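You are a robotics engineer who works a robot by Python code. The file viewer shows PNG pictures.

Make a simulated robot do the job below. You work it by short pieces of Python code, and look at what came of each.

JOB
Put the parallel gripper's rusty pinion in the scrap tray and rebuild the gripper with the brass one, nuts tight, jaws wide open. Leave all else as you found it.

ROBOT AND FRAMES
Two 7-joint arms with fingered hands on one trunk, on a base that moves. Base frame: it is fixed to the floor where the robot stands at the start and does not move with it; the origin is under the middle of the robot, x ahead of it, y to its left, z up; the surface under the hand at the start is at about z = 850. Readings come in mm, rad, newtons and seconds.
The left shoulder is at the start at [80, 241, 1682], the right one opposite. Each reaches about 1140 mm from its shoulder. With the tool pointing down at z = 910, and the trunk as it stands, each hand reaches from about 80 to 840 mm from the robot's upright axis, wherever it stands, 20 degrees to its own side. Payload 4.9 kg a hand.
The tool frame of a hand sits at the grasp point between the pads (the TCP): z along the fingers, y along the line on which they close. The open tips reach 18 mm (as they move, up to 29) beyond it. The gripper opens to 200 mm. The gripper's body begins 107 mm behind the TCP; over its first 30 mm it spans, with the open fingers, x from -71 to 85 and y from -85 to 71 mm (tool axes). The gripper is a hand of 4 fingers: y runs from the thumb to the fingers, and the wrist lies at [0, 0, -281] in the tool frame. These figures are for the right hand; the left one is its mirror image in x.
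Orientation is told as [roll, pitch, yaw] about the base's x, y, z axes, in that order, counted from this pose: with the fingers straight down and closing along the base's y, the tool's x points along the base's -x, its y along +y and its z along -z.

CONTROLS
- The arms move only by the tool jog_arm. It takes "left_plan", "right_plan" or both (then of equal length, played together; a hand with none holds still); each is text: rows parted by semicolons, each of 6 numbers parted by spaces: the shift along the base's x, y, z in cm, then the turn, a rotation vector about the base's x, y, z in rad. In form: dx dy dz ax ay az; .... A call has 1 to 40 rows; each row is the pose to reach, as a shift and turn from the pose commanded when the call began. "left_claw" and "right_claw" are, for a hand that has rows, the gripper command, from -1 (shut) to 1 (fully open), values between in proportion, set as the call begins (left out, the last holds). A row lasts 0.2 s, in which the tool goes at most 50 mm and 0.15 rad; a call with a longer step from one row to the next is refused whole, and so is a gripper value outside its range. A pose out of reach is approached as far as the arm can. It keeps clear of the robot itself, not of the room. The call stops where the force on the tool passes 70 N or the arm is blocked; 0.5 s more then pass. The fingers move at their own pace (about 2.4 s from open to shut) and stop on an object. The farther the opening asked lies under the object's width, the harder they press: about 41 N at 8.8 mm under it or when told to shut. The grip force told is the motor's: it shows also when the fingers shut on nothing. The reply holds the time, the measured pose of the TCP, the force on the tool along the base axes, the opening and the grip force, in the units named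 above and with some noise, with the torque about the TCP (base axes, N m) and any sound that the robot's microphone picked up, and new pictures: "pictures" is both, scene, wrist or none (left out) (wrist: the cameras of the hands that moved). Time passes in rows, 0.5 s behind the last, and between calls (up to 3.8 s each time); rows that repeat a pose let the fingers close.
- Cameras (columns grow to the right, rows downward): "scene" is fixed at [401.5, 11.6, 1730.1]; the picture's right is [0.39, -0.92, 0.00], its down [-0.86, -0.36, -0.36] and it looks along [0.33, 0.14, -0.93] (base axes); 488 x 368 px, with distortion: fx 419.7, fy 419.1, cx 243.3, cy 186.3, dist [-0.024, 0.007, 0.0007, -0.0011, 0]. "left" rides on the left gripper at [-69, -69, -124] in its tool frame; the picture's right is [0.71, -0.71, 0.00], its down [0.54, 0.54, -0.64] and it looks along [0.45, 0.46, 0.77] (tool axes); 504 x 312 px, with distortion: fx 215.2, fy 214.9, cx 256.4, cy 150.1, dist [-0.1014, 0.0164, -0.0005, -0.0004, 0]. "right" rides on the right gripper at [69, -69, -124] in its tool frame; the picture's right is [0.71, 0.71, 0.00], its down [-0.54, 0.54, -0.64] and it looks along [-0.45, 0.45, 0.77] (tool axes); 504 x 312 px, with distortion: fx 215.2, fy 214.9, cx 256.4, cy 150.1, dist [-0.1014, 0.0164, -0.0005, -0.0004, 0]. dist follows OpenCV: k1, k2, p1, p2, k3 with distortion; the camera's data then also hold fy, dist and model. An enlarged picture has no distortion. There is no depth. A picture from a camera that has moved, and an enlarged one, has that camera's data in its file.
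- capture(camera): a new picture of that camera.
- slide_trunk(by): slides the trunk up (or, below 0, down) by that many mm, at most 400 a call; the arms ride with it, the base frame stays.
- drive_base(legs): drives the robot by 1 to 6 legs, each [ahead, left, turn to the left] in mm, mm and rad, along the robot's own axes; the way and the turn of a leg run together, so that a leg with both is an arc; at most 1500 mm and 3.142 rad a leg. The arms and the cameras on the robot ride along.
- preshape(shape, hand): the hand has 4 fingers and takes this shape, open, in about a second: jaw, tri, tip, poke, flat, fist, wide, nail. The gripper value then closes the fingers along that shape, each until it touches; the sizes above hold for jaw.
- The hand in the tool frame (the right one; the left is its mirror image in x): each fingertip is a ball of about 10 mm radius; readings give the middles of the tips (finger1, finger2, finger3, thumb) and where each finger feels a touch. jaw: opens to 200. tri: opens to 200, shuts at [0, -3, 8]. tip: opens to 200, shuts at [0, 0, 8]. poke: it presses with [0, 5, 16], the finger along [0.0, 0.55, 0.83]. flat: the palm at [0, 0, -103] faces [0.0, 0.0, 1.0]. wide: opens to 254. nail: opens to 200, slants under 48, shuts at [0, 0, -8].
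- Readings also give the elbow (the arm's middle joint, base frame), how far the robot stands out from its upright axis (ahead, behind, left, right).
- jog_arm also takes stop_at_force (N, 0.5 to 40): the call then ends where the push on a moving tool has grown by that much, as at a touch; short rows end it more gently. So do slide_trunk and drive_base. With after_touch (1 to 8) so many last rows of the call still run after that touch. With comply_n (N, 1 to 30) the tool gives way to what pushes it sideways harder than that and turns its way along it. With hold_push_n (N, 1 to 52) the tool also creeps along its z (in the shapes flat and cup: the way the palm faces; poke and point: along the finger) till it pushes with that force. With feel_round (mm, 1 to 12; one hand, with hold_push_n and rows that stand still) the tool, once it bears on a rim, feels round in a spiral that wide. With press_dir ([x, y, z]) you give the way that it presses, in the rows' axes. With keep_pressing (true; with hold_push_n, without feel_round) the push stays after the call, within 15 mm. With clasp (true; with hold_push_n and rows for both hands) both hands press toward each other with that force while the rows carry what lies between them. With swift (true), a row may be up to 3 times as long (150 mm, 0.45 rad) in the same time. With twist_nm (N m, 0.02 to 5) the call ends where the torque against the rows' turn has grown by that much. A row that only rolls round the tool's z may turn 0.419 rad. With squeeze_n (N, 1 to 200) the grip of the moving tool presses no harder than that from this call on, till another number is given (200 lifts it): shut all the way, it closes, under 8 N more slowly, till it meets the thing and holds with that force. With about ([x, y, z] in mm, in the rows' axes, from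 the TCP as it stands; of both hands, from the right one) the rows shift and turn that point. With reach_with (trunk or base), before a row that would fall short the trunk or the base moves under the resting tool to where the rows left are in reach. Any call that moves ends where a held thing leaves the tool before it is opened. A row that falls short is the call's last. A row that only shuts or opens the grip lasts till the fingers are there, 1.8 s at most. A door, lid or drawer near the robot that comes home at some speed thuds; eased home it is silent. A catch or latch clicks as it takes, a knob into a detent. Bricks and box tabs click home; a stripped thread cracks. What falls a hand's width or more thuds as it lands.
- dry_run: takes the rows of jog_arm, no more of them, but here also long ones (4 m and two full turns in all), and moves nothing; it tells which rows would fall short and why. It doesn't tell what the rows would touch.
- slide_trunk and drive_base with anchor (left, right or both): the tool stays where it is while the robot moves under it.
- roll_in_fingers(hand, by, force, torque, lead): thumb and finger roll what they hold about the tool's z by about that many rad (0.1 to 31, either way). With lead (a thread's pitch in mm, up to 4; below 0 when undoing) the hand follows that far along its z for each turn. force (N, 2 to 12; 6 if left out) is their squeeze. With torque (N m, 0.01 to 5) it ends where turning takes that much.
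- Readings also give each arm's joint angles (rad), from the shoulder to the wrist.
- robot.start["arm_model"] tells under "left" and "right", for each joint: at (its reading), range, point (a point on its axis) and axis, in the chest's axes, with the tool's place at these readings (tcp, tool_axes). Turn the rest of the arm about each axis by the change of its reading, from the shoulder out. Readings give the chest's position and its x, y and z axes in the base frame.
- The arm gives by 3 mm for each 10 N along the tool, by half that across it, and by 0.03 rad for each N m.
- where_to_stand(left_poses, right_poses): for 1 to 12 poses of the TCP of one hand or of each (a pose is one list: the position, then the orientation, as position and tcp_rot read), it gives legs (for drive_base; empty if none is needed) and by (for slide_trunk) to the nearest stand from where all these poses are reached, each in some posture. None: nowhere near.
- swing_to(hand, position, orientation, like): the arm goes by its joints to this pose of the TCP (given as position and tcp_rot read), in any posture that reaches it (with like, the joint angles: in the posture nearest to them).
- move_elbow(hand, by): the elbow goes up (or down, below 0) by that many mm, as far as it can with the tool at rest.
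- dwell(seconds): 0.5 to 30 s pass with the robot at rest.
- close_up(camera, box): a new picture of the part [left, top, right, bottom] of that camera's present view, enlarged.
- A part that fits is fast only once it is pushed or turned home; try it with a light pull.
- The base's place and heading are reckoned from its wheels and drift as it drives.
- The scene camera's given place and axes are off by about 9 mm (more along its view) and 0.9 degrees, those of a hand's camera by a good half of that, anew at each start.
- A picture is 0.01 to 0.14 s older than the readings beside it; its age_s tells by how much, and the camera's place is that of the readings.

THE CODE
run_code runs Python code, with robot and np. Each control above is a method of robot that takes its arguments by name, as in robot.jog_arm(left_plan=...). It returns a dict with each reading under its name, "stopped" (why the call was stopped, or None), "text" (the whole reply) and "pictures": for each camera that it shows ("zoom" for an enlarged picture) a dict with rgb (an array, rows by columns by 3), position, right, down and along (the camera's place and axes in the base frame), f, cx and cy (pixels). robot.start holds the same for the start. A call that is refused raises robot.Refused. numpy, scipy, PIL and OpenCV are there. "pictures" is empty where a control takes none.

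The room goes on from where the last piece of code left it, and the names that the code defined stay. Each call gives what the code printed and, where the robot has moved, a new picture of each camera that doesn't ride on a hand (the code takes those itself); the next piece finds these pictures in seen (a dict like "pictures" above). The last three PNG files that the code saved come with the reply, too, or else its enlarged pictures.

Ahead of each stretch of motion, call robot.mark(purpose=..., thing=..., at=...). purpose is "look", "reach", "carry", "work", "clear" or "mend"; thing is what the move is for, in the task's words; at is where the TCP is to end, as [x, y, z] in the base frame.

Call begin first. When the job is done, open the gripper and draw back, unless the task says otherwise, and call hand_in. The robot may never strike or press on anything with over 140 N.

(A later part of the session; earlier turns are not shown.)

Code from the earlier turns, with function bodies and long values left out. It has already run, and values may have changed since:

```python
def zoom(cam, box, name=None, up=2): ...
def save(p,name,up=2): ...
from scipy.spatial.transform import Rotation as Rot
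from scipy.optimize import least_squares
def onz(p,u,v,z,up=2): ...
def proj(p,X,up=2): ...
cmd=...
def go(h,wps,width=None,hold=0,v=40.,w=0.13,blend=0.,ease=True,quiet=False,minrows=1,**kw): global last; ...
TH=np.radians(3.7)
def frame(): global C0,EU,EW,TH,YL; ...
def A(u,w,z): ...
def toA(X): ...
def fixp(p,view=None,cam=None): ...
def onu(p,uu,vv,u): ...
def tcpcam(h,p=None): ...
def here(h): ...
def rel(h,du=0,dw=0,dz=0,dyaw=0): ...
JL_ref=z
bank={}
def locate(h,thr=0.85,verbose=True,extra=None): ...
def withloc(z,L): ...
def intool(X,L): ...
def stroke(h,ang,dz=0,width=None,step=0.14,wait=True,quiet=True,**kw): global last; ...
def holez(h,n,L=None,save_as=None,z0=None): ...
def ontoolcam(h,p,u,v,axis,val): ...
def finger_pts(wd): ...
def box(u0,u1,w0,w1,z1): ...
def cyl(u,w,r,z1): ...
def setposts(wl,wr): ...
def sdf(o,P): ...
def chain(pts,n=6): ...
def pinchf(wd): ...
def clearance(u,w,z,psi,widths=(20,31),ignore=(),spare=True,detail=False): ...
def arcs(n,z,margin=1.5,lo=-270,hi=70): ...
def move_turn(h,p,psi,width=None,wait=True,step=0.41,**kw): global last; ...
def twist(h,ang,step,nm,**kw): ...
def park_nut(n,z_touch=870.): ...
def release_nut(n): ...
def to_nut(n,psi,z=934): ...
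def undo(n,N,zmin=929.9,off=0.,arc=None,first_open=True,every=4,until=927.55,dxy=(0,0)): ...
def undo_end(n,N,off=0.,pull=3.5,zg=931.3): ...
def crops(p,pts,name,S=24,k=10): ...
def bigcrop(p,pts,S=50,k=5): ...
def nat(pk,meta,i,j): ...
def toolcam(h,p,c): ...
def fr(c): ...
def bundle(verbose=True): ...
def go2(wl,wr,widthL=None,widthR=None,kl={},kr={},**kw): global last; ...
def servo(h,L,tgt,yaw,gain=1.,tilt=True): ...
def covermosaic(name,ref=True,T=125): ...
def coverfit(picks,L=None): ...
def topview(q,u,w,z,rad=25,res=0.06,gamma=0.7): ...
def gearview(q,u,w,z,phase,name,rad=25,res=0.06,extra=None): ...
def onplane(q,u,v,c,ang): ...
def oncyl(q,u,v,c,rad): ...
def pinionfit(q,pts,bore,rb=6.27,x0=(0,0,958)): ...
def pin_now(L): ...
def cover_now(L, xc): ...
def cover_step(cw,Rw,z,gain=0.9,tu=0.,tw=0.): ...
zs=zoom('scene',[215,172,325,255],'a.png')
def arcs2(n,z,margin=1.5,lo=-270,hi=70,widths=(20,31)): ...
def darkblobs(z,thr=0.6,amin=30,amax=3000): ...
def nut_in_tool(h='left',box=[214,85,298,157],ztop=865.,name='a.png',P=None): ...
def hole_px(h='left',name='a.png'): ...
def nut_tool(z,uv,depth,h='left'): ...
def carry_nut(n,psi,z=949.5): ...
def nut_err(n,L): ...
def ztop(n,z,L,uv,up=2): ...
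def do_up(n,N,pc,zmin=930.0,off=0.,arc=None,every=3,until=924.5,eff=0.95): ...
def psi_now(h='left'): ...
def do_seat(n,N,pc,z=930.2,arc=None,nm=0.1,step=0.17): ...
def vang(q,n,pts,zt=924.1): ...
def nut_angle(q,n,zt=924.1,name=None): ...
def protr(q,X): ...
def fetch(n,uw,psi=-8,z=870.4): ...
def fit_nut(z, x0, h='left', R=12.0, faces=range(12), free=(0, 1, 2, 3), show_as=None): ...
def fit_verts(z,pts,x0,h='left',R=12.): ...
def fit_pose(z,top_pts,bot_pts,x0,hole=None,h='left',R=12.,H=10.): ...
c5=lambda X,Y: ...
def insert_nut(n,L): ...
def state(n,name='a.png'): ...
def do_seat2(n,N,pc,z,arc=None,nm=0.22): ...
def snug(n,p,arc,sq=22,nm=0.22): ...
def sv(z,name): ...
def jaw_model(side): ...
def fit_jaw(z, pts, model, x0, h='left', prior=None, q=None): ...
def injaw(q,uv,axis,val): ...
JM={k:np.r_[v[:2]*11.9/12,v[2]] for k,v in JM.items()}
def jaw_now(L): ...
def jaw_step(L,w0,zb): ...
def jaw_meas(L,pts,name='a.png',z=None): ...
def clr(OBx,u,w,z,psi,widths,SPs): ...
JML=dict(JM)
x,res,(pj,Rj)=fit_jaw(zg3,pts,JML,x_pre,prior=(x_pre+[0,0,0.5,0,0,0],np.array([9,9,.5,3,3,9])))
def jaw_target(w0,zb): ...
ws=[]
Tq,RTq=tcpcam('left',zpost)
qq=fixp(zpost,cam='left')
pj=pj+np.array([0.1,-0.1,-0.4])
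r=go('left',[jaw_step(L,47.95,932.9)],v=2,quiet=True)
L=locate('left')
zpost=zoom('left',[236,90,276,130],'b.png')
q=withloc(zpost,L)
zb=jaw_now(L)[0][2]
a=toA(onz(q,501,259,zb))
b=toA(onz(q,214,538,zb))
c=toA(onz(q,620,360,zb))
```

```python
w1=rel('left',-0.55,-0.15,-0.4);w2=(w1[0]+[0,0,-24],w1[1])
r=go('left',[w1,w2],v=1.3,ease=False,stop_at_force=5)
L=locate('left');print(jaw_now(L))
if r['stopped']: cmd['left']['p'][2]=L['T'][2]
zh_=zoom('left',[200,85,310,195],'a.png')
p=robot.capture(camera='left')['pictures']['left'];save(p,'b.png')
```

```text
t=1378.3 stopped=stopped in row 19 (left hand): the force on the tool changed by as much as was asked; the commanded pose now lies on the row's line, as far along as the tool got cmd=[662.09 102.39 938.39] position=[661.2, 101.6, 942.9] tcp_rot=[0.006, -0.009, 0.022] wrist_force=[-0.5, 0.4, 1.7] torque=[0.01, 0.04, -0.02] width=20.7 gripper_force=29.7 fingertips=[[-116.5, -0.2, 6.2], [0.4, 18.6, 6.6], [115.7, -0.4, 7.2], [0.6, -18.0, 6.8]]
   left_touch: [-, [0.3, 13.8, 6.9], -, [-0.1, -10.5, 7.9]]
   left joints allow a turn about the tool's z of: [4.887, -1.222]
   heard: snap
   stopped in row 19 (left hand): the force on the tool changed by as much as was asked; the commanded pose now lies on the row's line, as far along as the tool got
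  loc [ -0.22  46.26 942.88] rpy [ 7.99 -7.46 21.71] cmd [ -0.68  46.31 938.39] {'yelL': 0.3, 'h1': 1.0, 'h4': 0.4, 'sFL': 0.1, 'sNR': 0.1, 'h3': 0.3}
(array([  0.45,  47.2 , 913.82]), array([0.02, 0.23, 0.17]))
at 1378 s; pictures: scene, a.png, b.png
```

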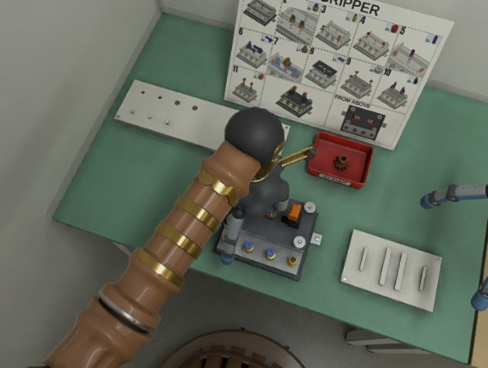

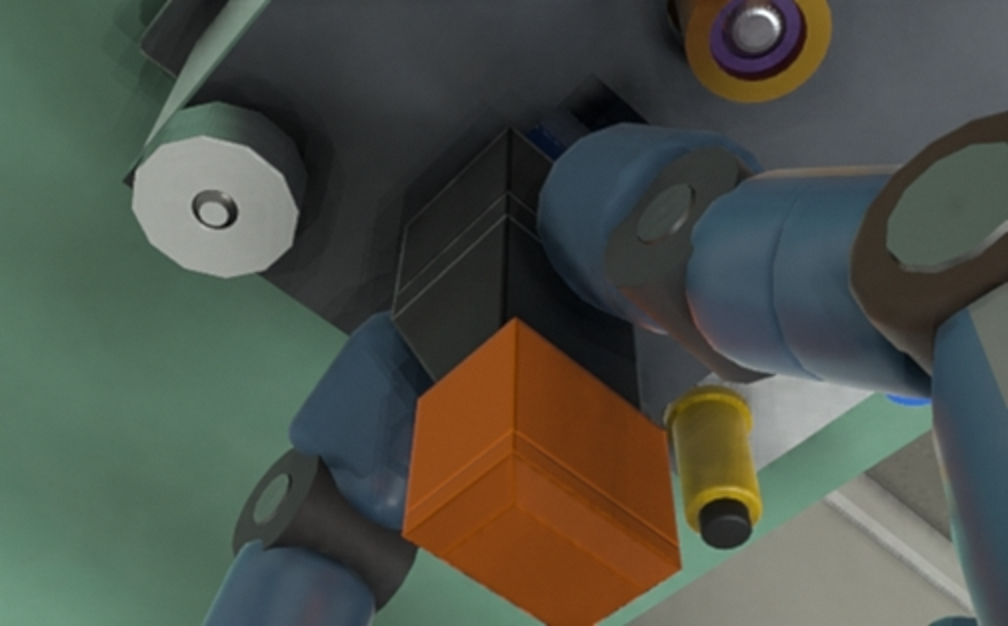

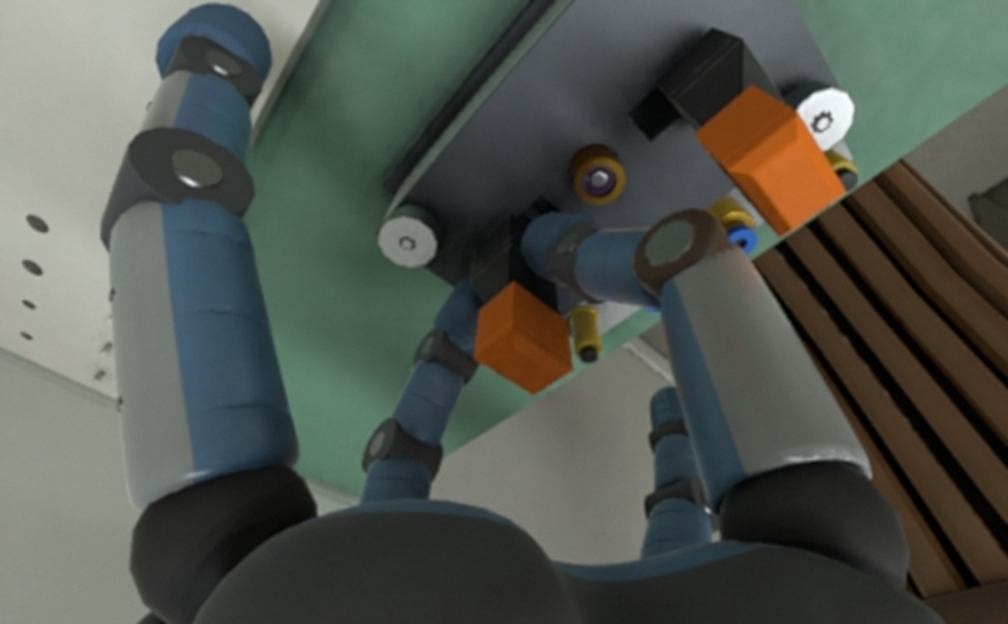

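```python
robot.mark(purpose='work', thing='left jaw', at=list(cmd['left']['p']))
def resync():
    L=locate('left',verbose=False);cmd['left']['p']=L['T'].copy();return L
def heard(r): return [l for l in r['text'].split('\n') if 'heard' in l]
r=go('left',[rel('left',dz=-8)],v=1.0,ease=False,stop_at_force=6,quiet=True);L=resync();print('press',r['stopped'],r['left_wrist_force'],heard(r),jaw_now(L))
r=go('left',[rel('left',dw=4.0)],v=0.7,ease=False,stop_at_force=3,quiet=True);L=resync();print('out',r['stopped'],r['left_wrist_force'],heard(r),jaw_now(L))
z1=zoom('left',[200,85,310,195],'b.png')
r=go('left',[rel('left',dz=4.5)],v=0.7,ease=False,stop_at_force=2.5,quiet=True);L=resync();print('pull',r['stopped'],r['left_wrist_force'],heard(r),jaw_now(L))
z2=zoom('left',[200,85,310,195],'a.png')
```

```text
press stopped in row 6 (left hand): the force on the tool changed by as much as was asked; the commanded pose now lies on the row's line, as far along as the tool got [0.5, 0.7, 1.3] [] (array([  0.17,  46.95, 913.74]), array([0.03, 0.22, 0.2 ]))
out stopped in row 6 (left hand): the force on the tool changed by as much as was asked; the commanded pose now lies on the row's line, as far along as the tool got [0.0, -2.1, 0.7] [] (array([  0.21,  48.61, 913.71]), array([-0.08,  0.15,  0.21]))
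pull stopped in row 6 (left hand): the force on the tool changed by as much as was asked; the commanded pose now lies on the row's line, as far along as the tool got [0.3, 0.0, -3.4] [] (array([ -0.01,  48.75, 914.81]), array([-0.02,  0.19,  0.2 ]))
at 1383 s; pictures: scene, b.png, a.png
```

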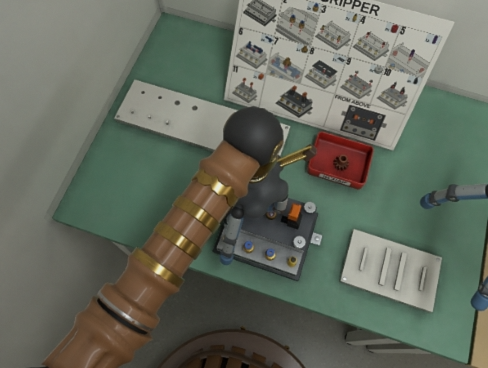

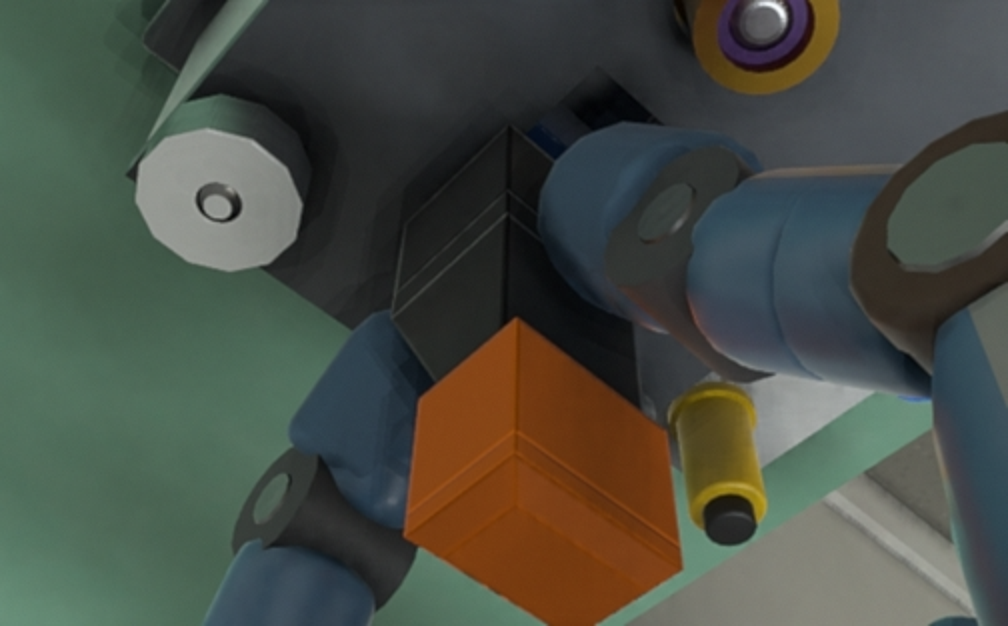

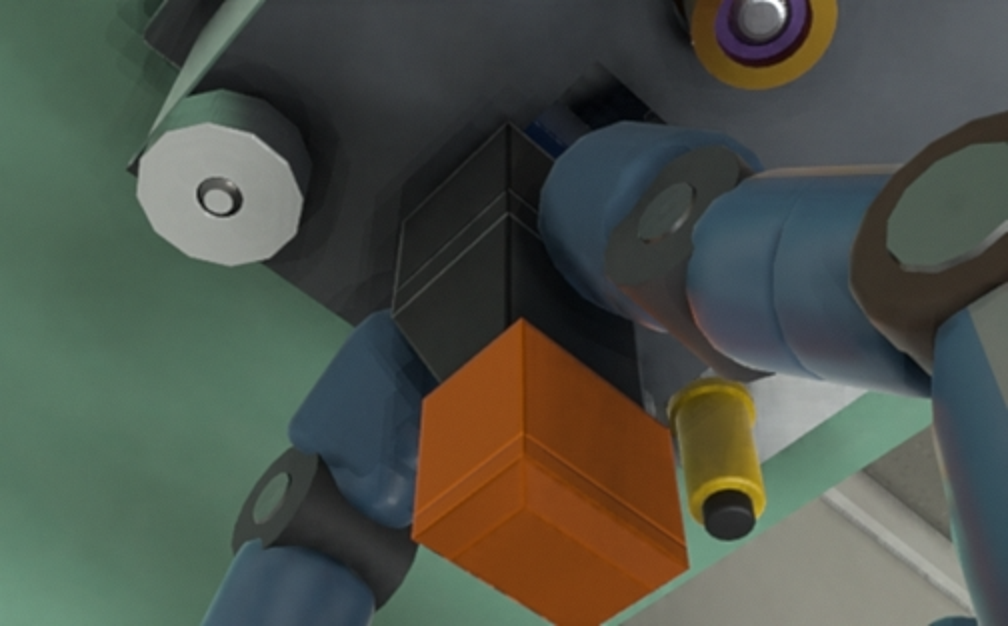

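```python
robot.mark(purpose='reach', thing='left jaw pad', at=list(A(0,41.0,981)))
r=go('left',[here('left')],width=32,quiet=True);print(r['left_wrist_force'],r['left_width'],r['stopped'],heard(r))
L=locate('left');cmd['left']['p']=L['T'].copy();cmd['left']['R']=L['RT']
z3=zoom('left',[200,85,310,195],'b.png')
Y0=TH+0.0
wp=[(A(-0.2,47.0,950),cmd['left']['R']),(A(0,43,962),Y0),(A(0,41.0,972),Y0),(A(0,41.0,981),Y0)]
r=go('left',wp,blend=4,v=8)
L=locate('left')
z4=zoom('left',[205,65,305,165],'a.png')
```

```text
[-0.3, 0.3, -0.2] 31.1 None []
  loc [ -0.37  48.59 944.39] rpy [ 8.69 -7.6  21.86] cmd [ -0.69  47.82 943.88] {'yelL': 0.3, 'h1': 0.5, 'sFL': 0.1, 'sNR': 0.2, 'h3': 0.5}
t=1386.5 stopped=None cmd=[663.11  97.14 981.  ] position=[663.3, 95.6, 981.1] tcp_rot=[-0.001, -0.004, 0.067] wrist_force=[0.2, 1.1, 0.6] torque=[-0.01, 0.0, -0.03] width=33.3 gripper_force=0.0 fingertips=[[-145.5, 0.4, -12.7], [-0.1, 26.3, 8.3], [145.7, 0.2, -13.1], [-0.5, -26.1, 8.6]]
   left joints allow a turn about the tool's z of: [4.887, -1.047]
  loc [  0.07  40.46 981.09] rpy [-1.29 -4.26 65.64] cmd [  0.  41. 981.] {'yelL': 0.2, 'h1': 0.2, 'yelR': 0.5, 'sFL': 0.4, 'sNR': 0.4}
at 1387 s; pictures: scene, b.png, a.png
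```

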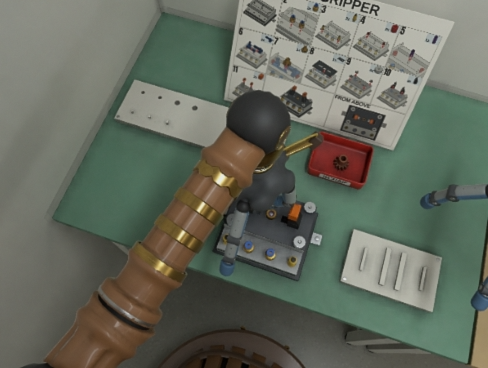

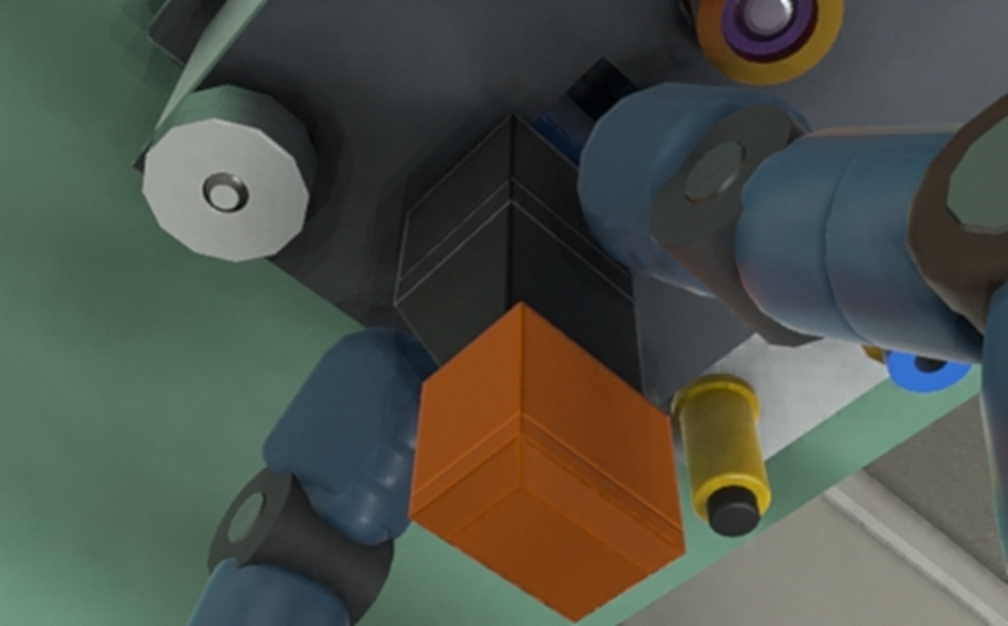

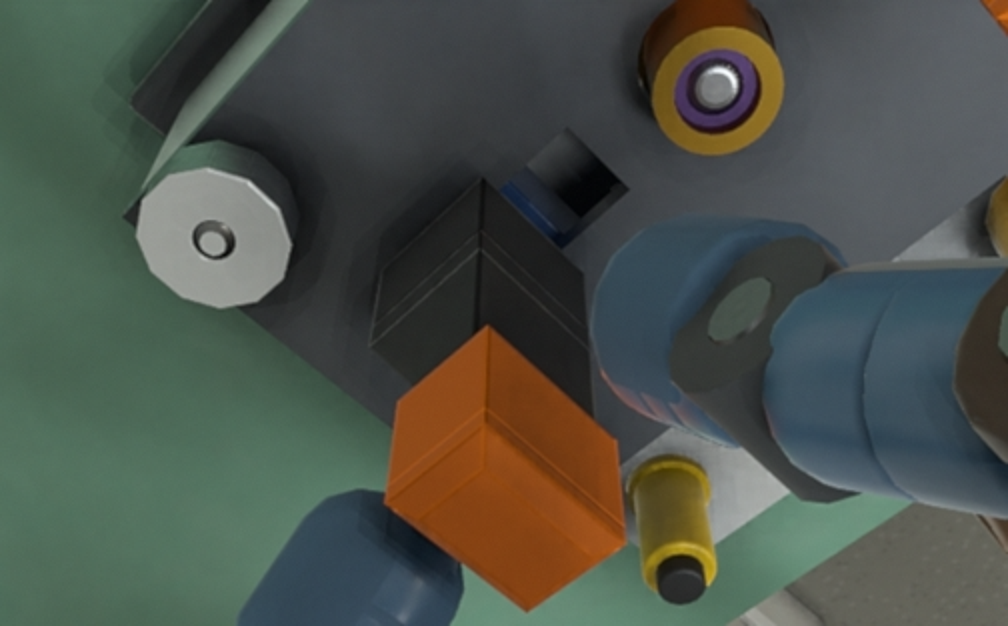

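```python
def jaw_fit_world(z,L,pts,model,w0,flip=False):
    q=withloc(z,L)
    def f(x):
        R=Rot.from_rotvec(np.radians(x[3:]))
        return np.r_[np.concatenate([proj(q,A(*(R.apply(model[n])+x[:3])))-np.array(uv) for n,uv in pts.items()]),x[0]/0.1,x[3:]/0.3]
    s=least_squares(f,[0,w0,913,0,0,0]);return s.x,np.round(s.fun,1)
print(jaw_fit_world(z4,L,dict(bFR=(483,178),tFR=(480,248),bFL=(381,273),tFL=(369,346),bNR=(583,271),pFR=(488,325),pFL=(397,401),pNR=(616,440),uFL=(385,500),uNR=(626,541)),JML,48))
robot.mark(purpose='work', thing='left jaw pad', at=list(A(0,41.0,980)))
r=go('left',[here('left')],width=0,squeeze_n=20)
z5=zoom('left',[205,65,305,165],'b.png')
r=go('left',[rel('left',dz=-12)],v=1.0,ease=False,stop_at_force=10);L=resync();print(toA(L['T']))
z6=zoom('left',[205,65,305,165],'a.png')
```

```text
(array([  0.25,  49.07, 912.12,   0.05,  -0.13,  -0.49]), array([-0.1,  0.4, -0.4,  1.1,  2.3, -1.1,  2.2,  1.4,  0.6,  2.7, -0.4,  0.3,  0.6, -0.3, -1.2, -1.7,  1.5,  1.3, -1.8, -1.8,  2.5,  0.2, -0.4,
       -1.6]))
t=1388.2 stopped=None cmd=[663.11  97.14 981.  ] position=[663.2, 95.7, 980.8] tcp_rot=[-0.001, -0.004, 0.067] wrist_force=[-0.6, 1.3, -0.1] torque=[-0.01, -0.02, 0.01] width=14.3 gripper_force=20.1 fingertips=[[-133.3, 0.2, -1.9], [0.0, 15.5, 7.4], [131.7, -0.1, -3.0], [0.3, -15.1, 7.4]]
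   left_mean force: [0.12, 0.14, 0.09]
   left_touch: [-, [0.8, 9.5, 7.3], -, [-0.5, -8.4, 6.3]]
   left joints allow a turn about the tool's z of: [4.887, -1.047]
t=1390.5 stopped=stopped in row 9 (left hand): the force on the tool changed by as much as was asked; the commanded pose now lies on the row's line, as far along as the tool got cmd=[663.11  97.14 969.  ] position=[662.8, 97.2, 979.1] tcp_rot=[0.001, -0.004, 0.067] wrist_force=[-0.9, 0.6, 2.2] torque=[0.02, 0.0, 0.01] width=14.2 gripper_force=19.9 fingertips=[[-115.8, 1.2, 6.9], [-0.1, 15.1, 8.5], [116.9, 0.5, 6.1], [0.3, -15.1, 7.4]]
   left_touch: [-, [-0.4, 8.7, 6.8], -, [0.4, -7.9, 6.5]]
   left joints allow a turn about the tool's z of: [4.887, -1.047]
   stopped in row 9 (left hand): the force on the tool changed by as much as was asked; the commanded pose now lies on the row's line, as far along as the tool got
[  0.94  40.44 978.89]
at 1390 s; pictures: scene, b.png, a.png
```

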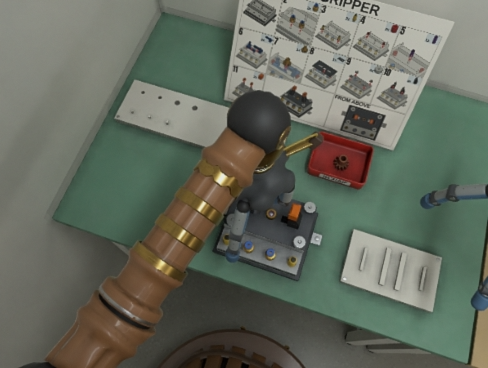

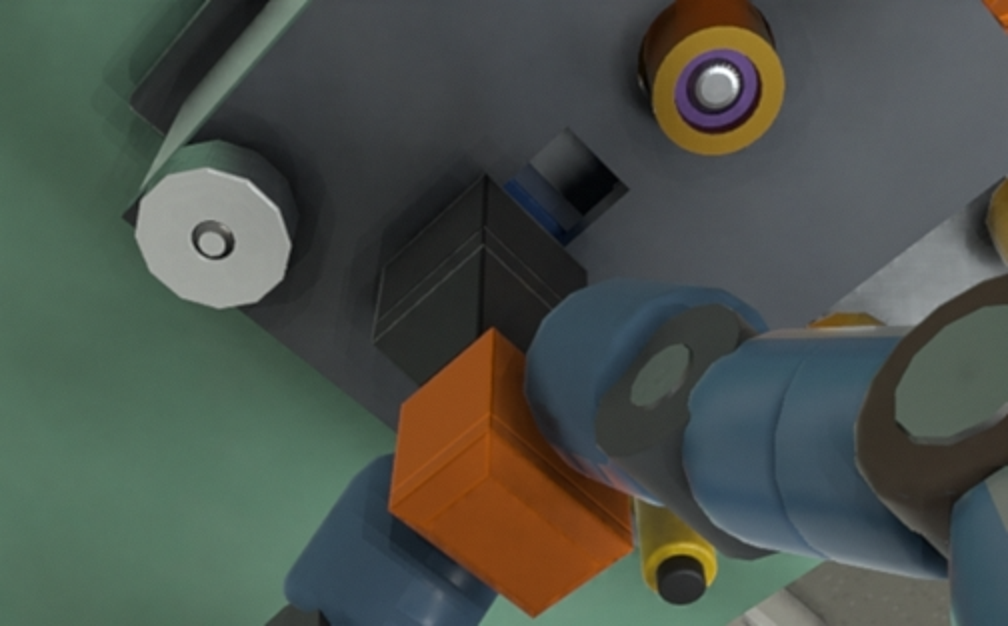

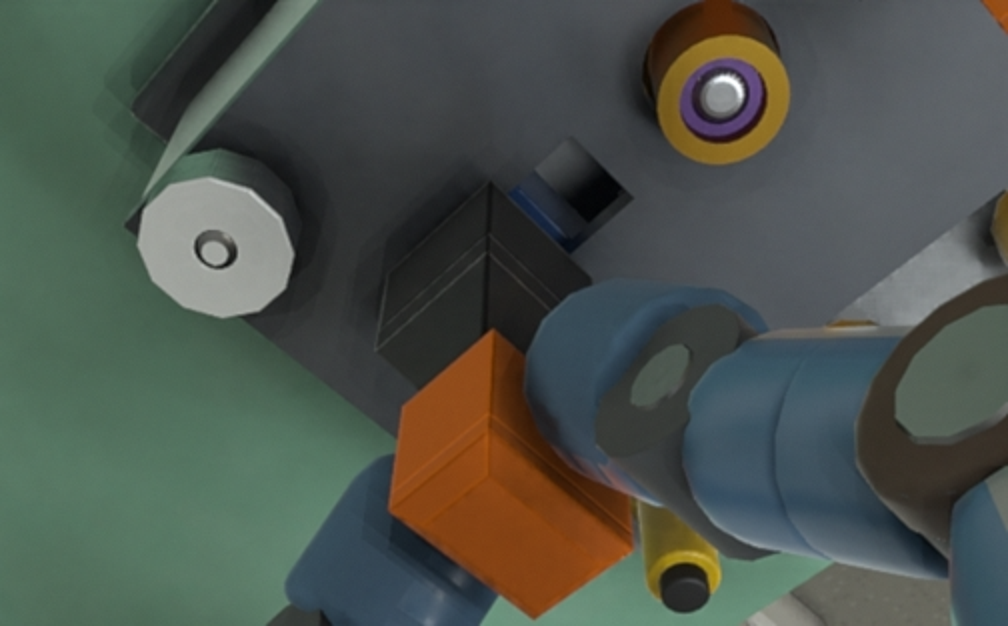

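```python
sv(JL_ref,'a.png')
cands=[(n,i,b[1]) for n in ['pbLNL','pbLNR','jLNL'] for i,b in enumerate(bank[n])]
print([(n,i,np.round(toA(q_['position']))) for n,i,q_ in cands])
print(toA(tcpcam('left',JL_ref)[0]))
print(list(robot.start['pictures'].keys()))
sv(zs,'b.png') if 'rgb' in zs else None
```

```text
Traceback (most recent call last):
  File "code197", line 2, in <module>
    cands=[(n,i,b[1]) for n in ['pbLNL','pbLNR','jLNL'] for i,b in enumerate(bank[n])]
                                                                             ~~~~^^^
KeyError: 'pbLNL'
at 1390 s; pictures: a.png
```

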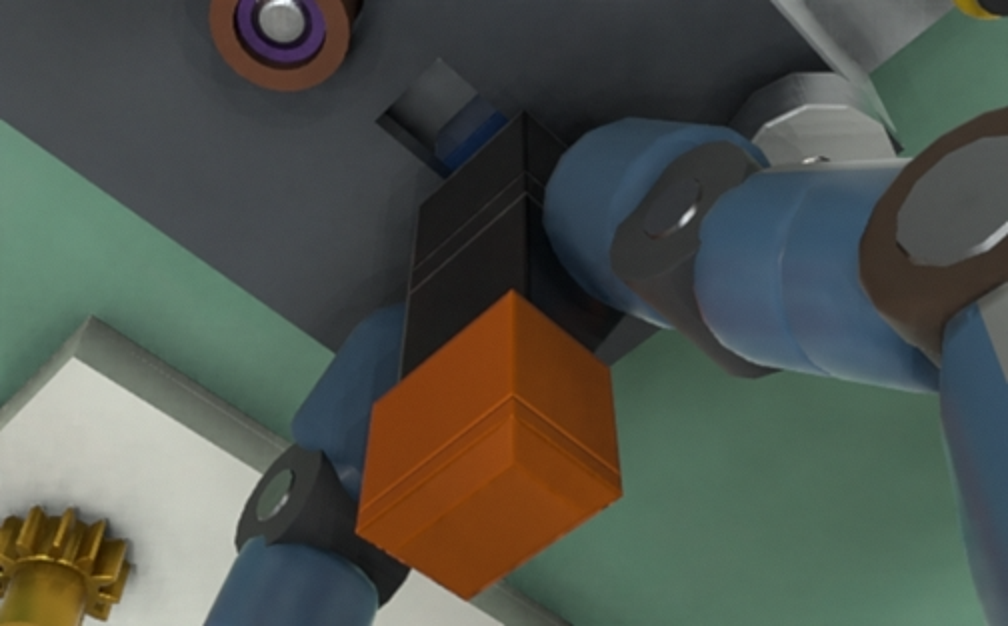

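```python
r=go('left',[rel('left',dz=-20)],v=1.6,ease=False,stop_at_force=20);L=resync();print(toA(L['T']))
z7=zoom('left',[205,65,305,165],'b.png')
r=go('left',[rel('left',dz=4.0)],v=0.8,ease=False,stop_at_force=3.5);L=resync();print(toA(L['T']))
z8=zoom('left',[205,65,305,165],'a.png')
```

```text
t=1392.5 stopped=stopped in row 8 (left hand): the force on the tool changed by as much as was asked; the commanded pose now lies on the row's line, as far along as the tool got cmd=[664.09  96.65 958.89] position=[663.4, 96.6, 979.2] tcp_rot=[-0.001, -0.004, 0.067] wrist_force=[-0.7, 1.5, 3.9] torque=[0.01, -0.03, 0.01] width=14.7 gripper_force=19.9 fingertips=[[-115.8, 1.2, 6.9], [0.1, 14.8, 7.3], [116.9, 0.5, 6.1], [0.3, -15.1, 7.4]]
   left_touch: [-, [-0.5, 9.5, 6.9], -, [0.0, -8.1, 7.5]]
   left joints allow a turn about the tool's z of: [4.887, -1.047]
   stopped in row 8 (left hand): the force on the tool changed by as much as was asked; the commanded pose now lies on the row's line, as far along as the tool got
[  0.86  40.61 978.34]
t=1394.0 stopped=None cmd=[664.    96.81 982.34] position=[663.2, 95.0, 981.9] tcp_rot=[-0.001, -0.004, 0.067] wrist_force=[0.0, 0.0, -0.6] torque=[0.01, 0.0, 0.03] width=14.7 gripper_force=19.8 fingertips=[[-115.8, 1.2, 6.9], [0.1, 14.8, 7.3], [116.9, 0.5, 6.1], [0.3, -15.1, 7.4]]
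   left_touch: [-, [-0.3, 8.5, 6.1], -, [0.1, -8.2, 7.6]]
   left joints allow a turn about the tool's z of: [4.887, -1.047]
[  0.1   40.37 981.25]
at 1394 s; pictures: scene, b.png, a.png
```

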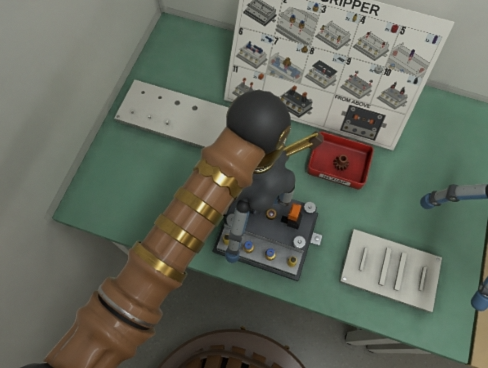

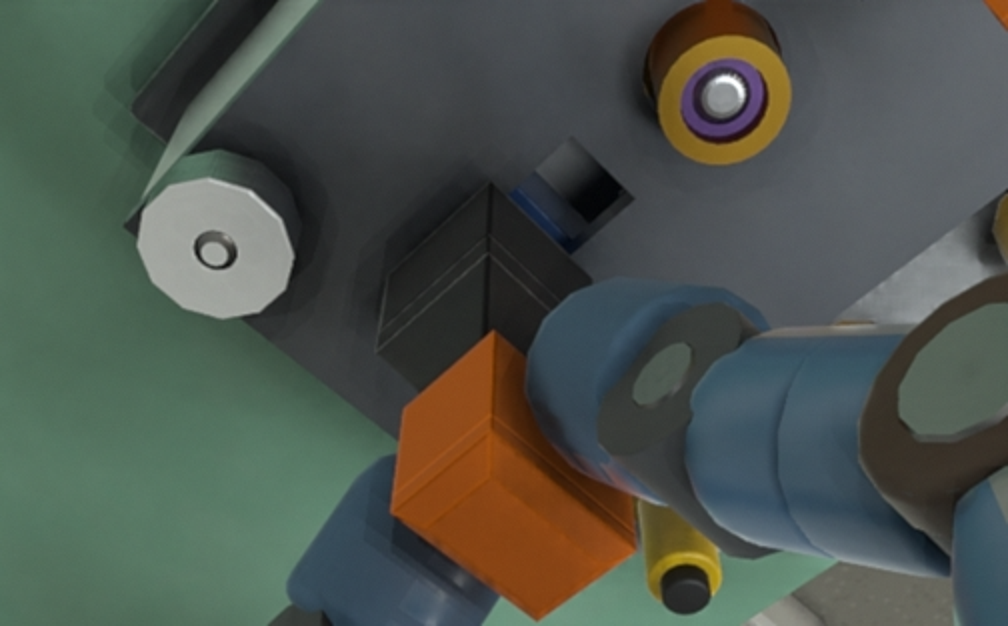

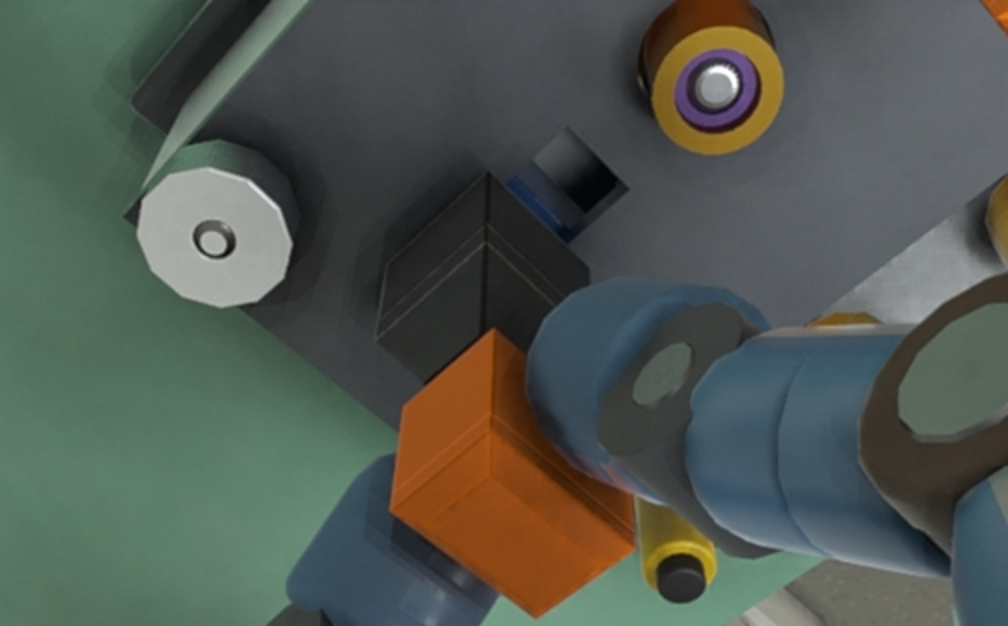

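```python
robot.mark(purpose='work', thing='left jaw pad', at=list(A(0,40.5,1006)))
r=go('left',[rel('left',dz=25.0)],v=6,stop_at_force=6);L=locate('left');
z9=zoom('left',[215,75,295,165],'a.png')
zsn=zoom('scene',[225,175,325,250],'b.png')
```

```text
t=1395.7 stopped=None cmd=[ 663.25   96.52 1006.25] position=[662.6, 96.3, 1006.9] tcp_rot=[-0.001, -0.004, 0.067] wrist_force=[-0.1, -0.9, -0.4] torque=[0.02, 0.03, -0.02] width=14.7 gripper_force=20.0 fingertips=[[-115.8, 1.2, 6.9], [0.1, 14.8, 7.3], [116.9, 0.5, 6.1], [0.3, -15.1, 7.4]]
   left_touch: [-, [0.3, 8.7, 7.2], -, [0.4, -8.6, 7.2]]
   left joints allow a turn about the tool's z of: [4.887, -1.047]
  loc [   0.46   40.56 1006.23] rpy [-0.45 -3.06 65.75] cmd [   0.1    40.37 1006.25] {'blueR': 0.5, 'h1': 0.7, 'h4': 0.5, 'yelR': 0.3, 'sFL': 0.6, 'sNR': 0.3, 'h3': 0.2}
at 1396 s; pictures: scene, a.png, b.png
```

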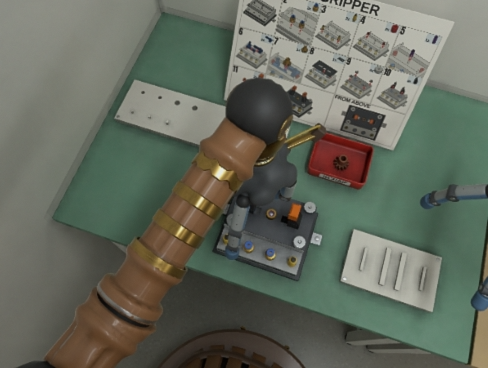

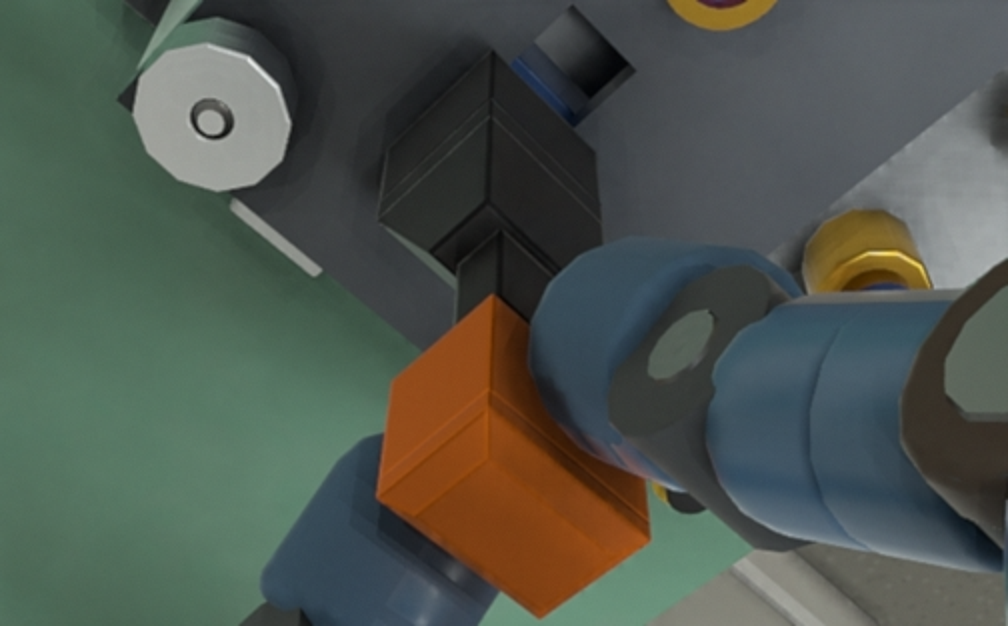

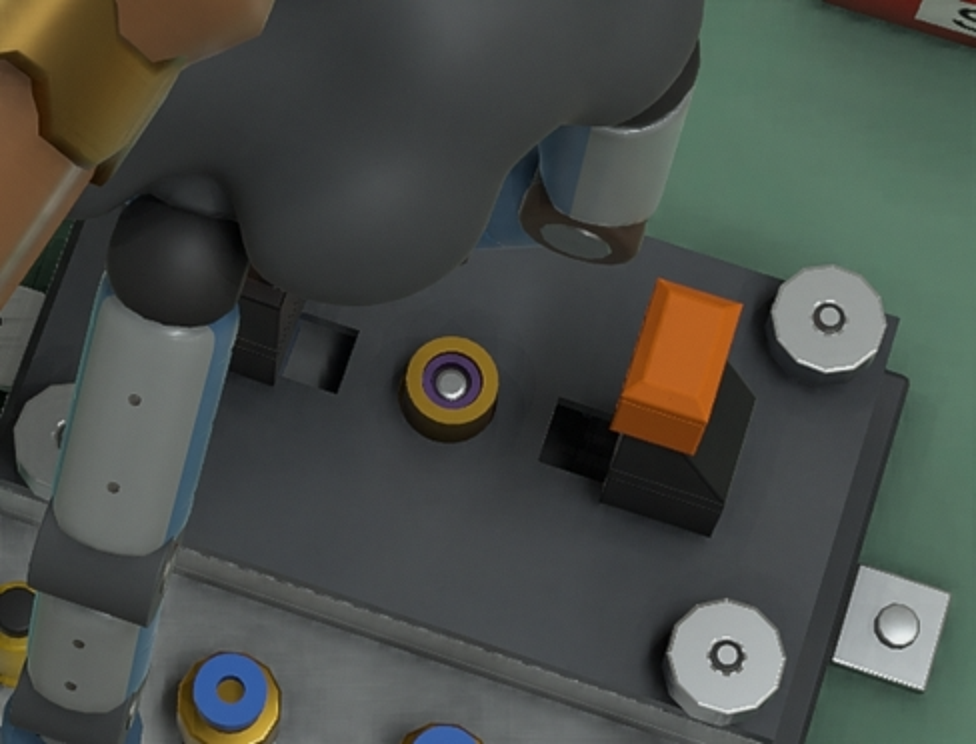

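```python
w1=rel('left',dz=-36)
r=go('left',[w1],v=1.6,ease=False,stop_at_force=9);L=resync();print(toA(L['T']))
z10=zoom('left',[205,65,305,165],'a.png')
```

```text
t=1400.5 stopped=stopped in row 21 (left hand): the force on the tool changed by as much as was asked; the commanded pose now lies on the row's line, as far along as the tool got cmd=[663.25  96.52 970.25] position=[664.1, 95.9, 978.3] tcp_rot=[-0.001, -0.004, 0.067] wrist_force=[-1.3, 0.6, 2.9] torque=[0.03, 0.01, 0.01] width=14.7 gripper_force=20.0 fingertips=[[-115.8, 1.2, 6.9], [1.5, 14.0, 6.3], [116.9, 0.5, 6.1], [0.3, -15.1, 7.4]]
   left_touch: [-, [-0.3, 8.7, 7.3], -, [0.4, -7.7, 6.7]]
   left joints allow a turn about the tool's z of: [4.887, -1.047]
   stopped in row 21 (left hand): the force on the tool changed by as much as was asked; the commanded pose now lies on the row's line, as far along as the tool got
[  0.85  40.25 978.46]
at 1400 s; pictures: scene, a.png
```

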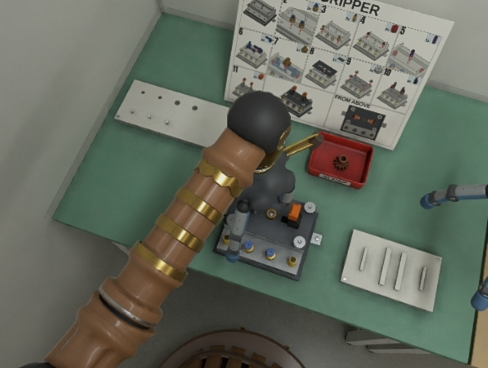

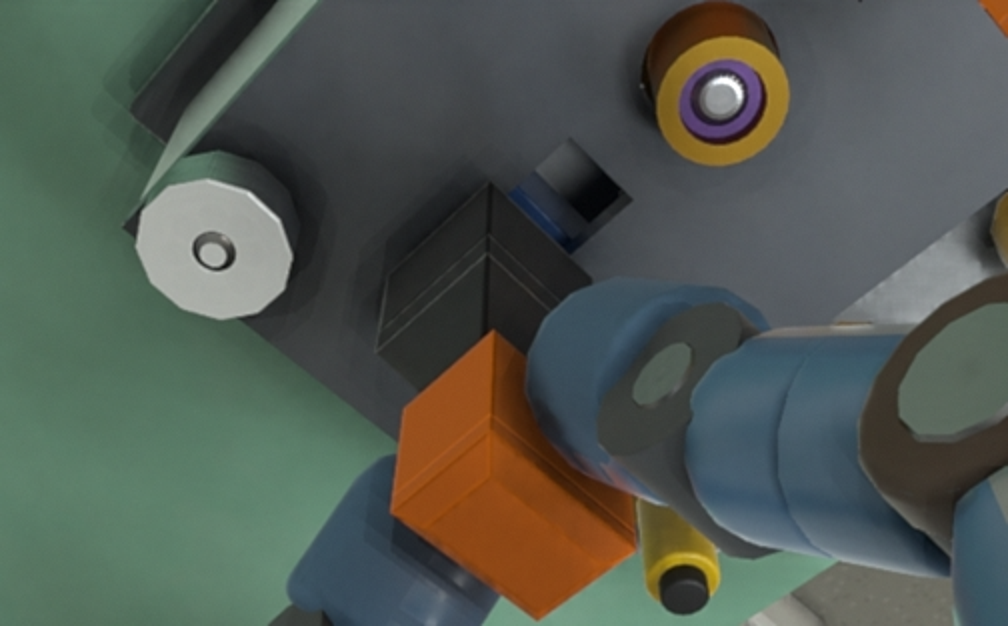

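```python
r=go('left',[rel('left',dz=5.0)],v=1.0,ease=False,stop_at_force=5.5);L=resync();print(toA(L['T']))
z11=zoom('left',[205,65,305,165],'a.png')
```

```text
t=1402.0 stopped=None cmd=[664.01  96.45 983.46] position=[663.4, 95.4, 981.8] tcp_rot=[-0.001, -0.004, 0.067] wrist_force=[0.7, 0.7, -0.6] torque=[0.01, -0.04, -0.01] width=14.7 gripper_force=20.0 fingertips=[[-115.8, 1.2, 6.9], [-1.1, 15.2, 6.9], [116.9, 0.5, 6.1], [0.3, -15.1, 7.4]]
   left_touch: [-, [0.3, 9.4, 7.0], -, [-0.6, -8.0, 7.3]]
   left joints allow a turn about the tool's z of: [4.887, -1.047]
[  0.18  40.01 982.42]
at 1402 s; pictures: scene, a.png
```

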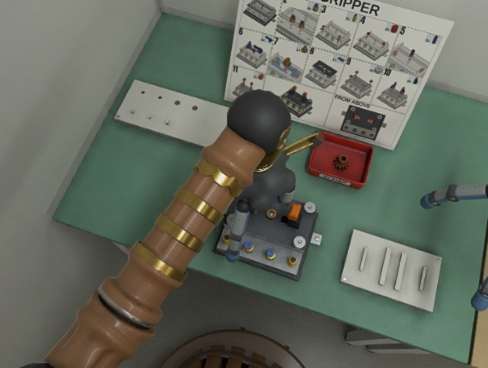

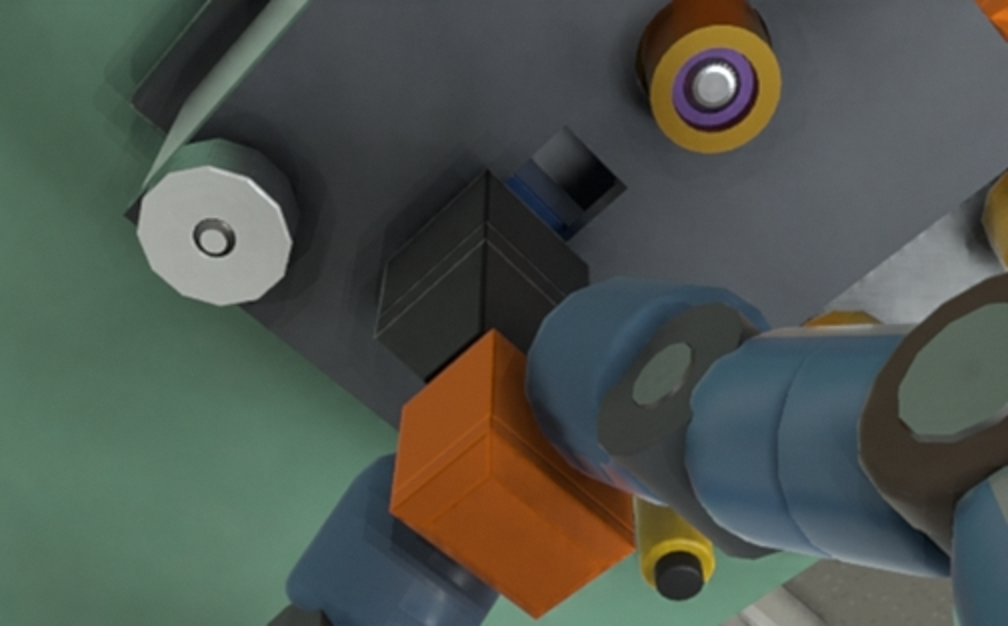

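```python
print('jaw corner now',toA(onz(withloc(z11,L),487,170,913.2)))
r=go('left',[rel('left',dz=-7)],v=1.3,ease=False,stop_at_force=3,quiet=True);L=resync();print(r['stopped'],r['left_wrist_force'],toA(L['T']))
robot.mark(purpose='work', thing='jaws wide open', at=list(cmd['left']['p']+1.5*EW))
r=go('left',[rel('left',dw=4.5)],v=0.7,ease=False,stop_at_force=2.5,quiet=True);L=resync();print(r['stopped'],r['left_wrist_force'],toA(L['T']))
robot.mark(purpose='clear', thing='left jaw', at=list(A(0,41,1060)))
r=go('left',[here('left')],width=40);L=resync()
z12=zoom('left',[205,65,305,165],'a.png')
p=robot.capture(camera='left')['pictures']['left'];save(p,'b.png')
```

```text
jaw corner now [ 12.52  35.28 913.2 ]
stopped in row 6 (left hand): the force on the tool changed by as much as was asked; the commanded pose now lies on the row's line, as far along as the tool got [-1.2, 0.6, 1.1] [  0.12  39.66 978.73]
stopped in row 7 (left hand): the force on the tool changed by as much as was asked; the commanded pose now lies on the row's line, as far along as the tool got [0.8, -0.9, 0.4] [ -0.23  43.29 979.33]
t=1407.5 stopped=None cmd=[662.73  99.41 979.33] position=[662.2, 99.5, 979.7] tcp_rot=[-0.001, -0.004, 0.067] wrist_force=[0.0, 0.0, -0.2] torque=[0.01, -0.04, -0.01] width=42.0 gripper_force=0.0 fingertips=[[-141.9, 0.5, -9.6], [0.7, 29.8, 8.5], [145.1, -0.3, -13.0], [-0.2, -29.7, 8.6]]
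   left_mean force: [-0.05, -0.61, 0.6]
   left joints allow a turn about the tool's z of: [4.887, -1.222]
at 1407 s; pictures: scene, a.png, b.png
```

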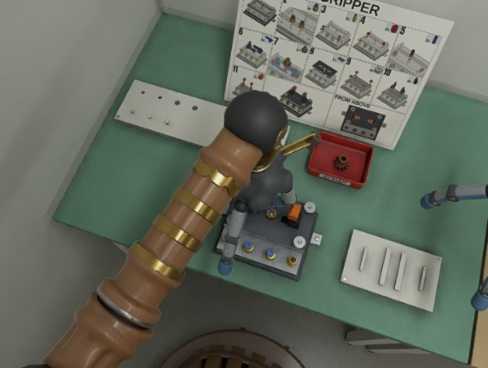

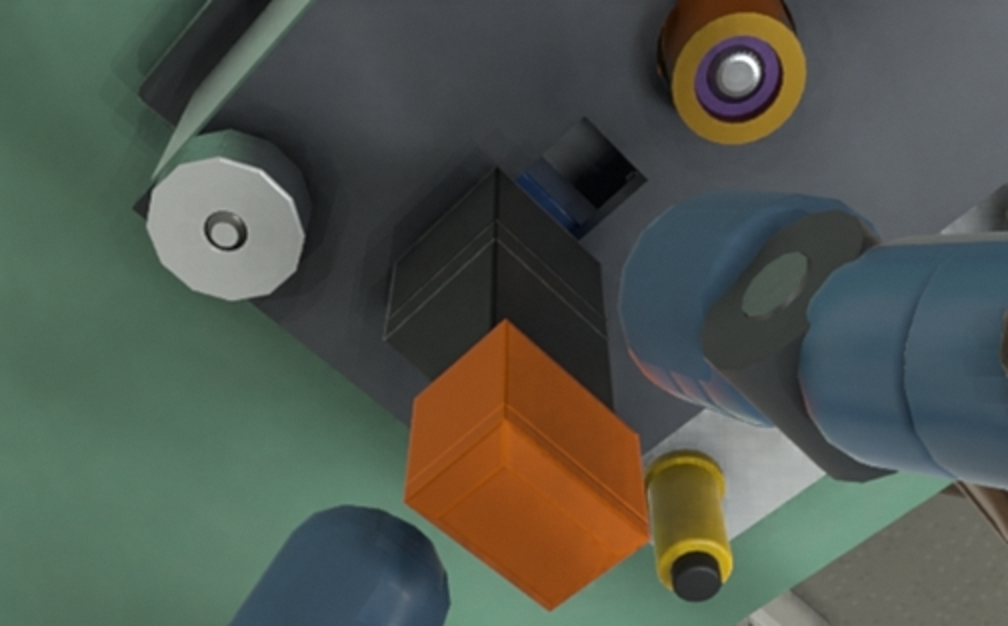

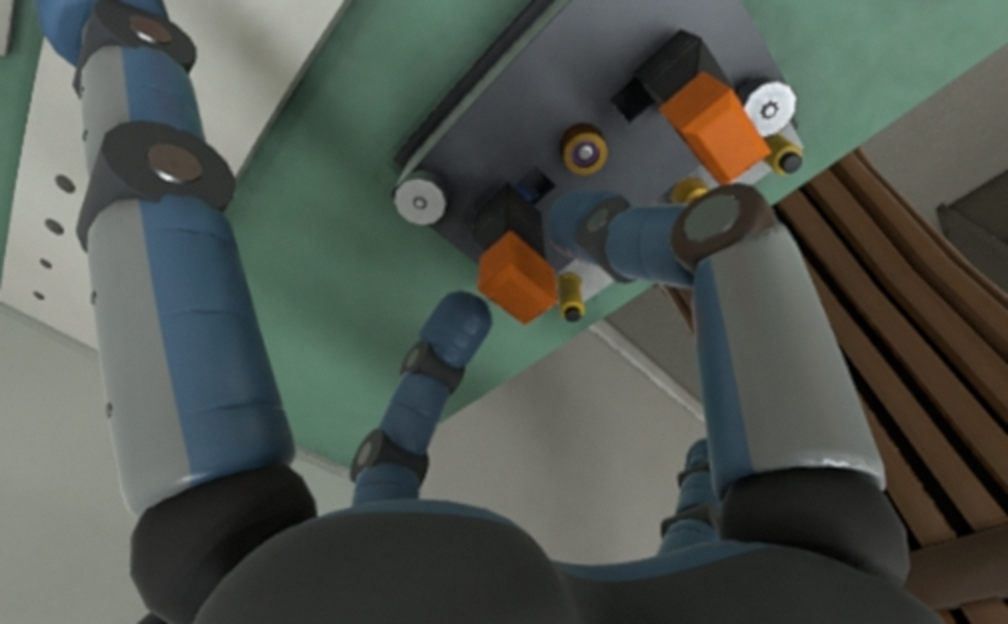

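```python
L=locate('left')
print('left',toA(onz(withloc(z12,L),497,168,913.2)),toA(onz(withloc(z12,L),394,265,913.2)),toA(onz(withloc(z12,L),602,263,913.2)))
print(jaw_fit_world(z12,L,dict(bFR=(497,168),tFR=(495,239),bFL=(394,265),tFL=(383,340),bNR=(602,263),pFR=(506,319),pFL=(413,398),pNR=(640,435),uFL=(404,500),uNR=(648,542)),JML,48))
zrj=zoom('left',[295,0,405,100],'a.png')
```

```text
loc [  0.05  44.1  978.81] rpy [-0.42 -2.61 65.67] cmd [  0.05  44.1  978.81] {'yelL': 0.0, 'h1': 0.8, 'h4': 0.5, 'yelR': 0.5, 'sFL': 0.3, 'sNR': 0.4, 'h3': 0.3}
left [ 12.58  36.8  913.2 ] [ 12.73  60.81 913.2 ] [-11.16  36.32 913.2 ]
(array([  0.38,  48.75, 912.73,  -0.29,  -0.32,  -0.1 ]), array([ 1.4,  0.6,  1.4,  2.2,  2.9, -0.4,  2.6,  2.1, -1. ,  2.3,  0.3,  0.8,  1.1, -0.9, -3.9, -0.6,  0.3,  1. , -0.4, -3.4,  3.8, -1. , -1.1,
       -0.3]))
at 1407 s; pictures: a.png
```

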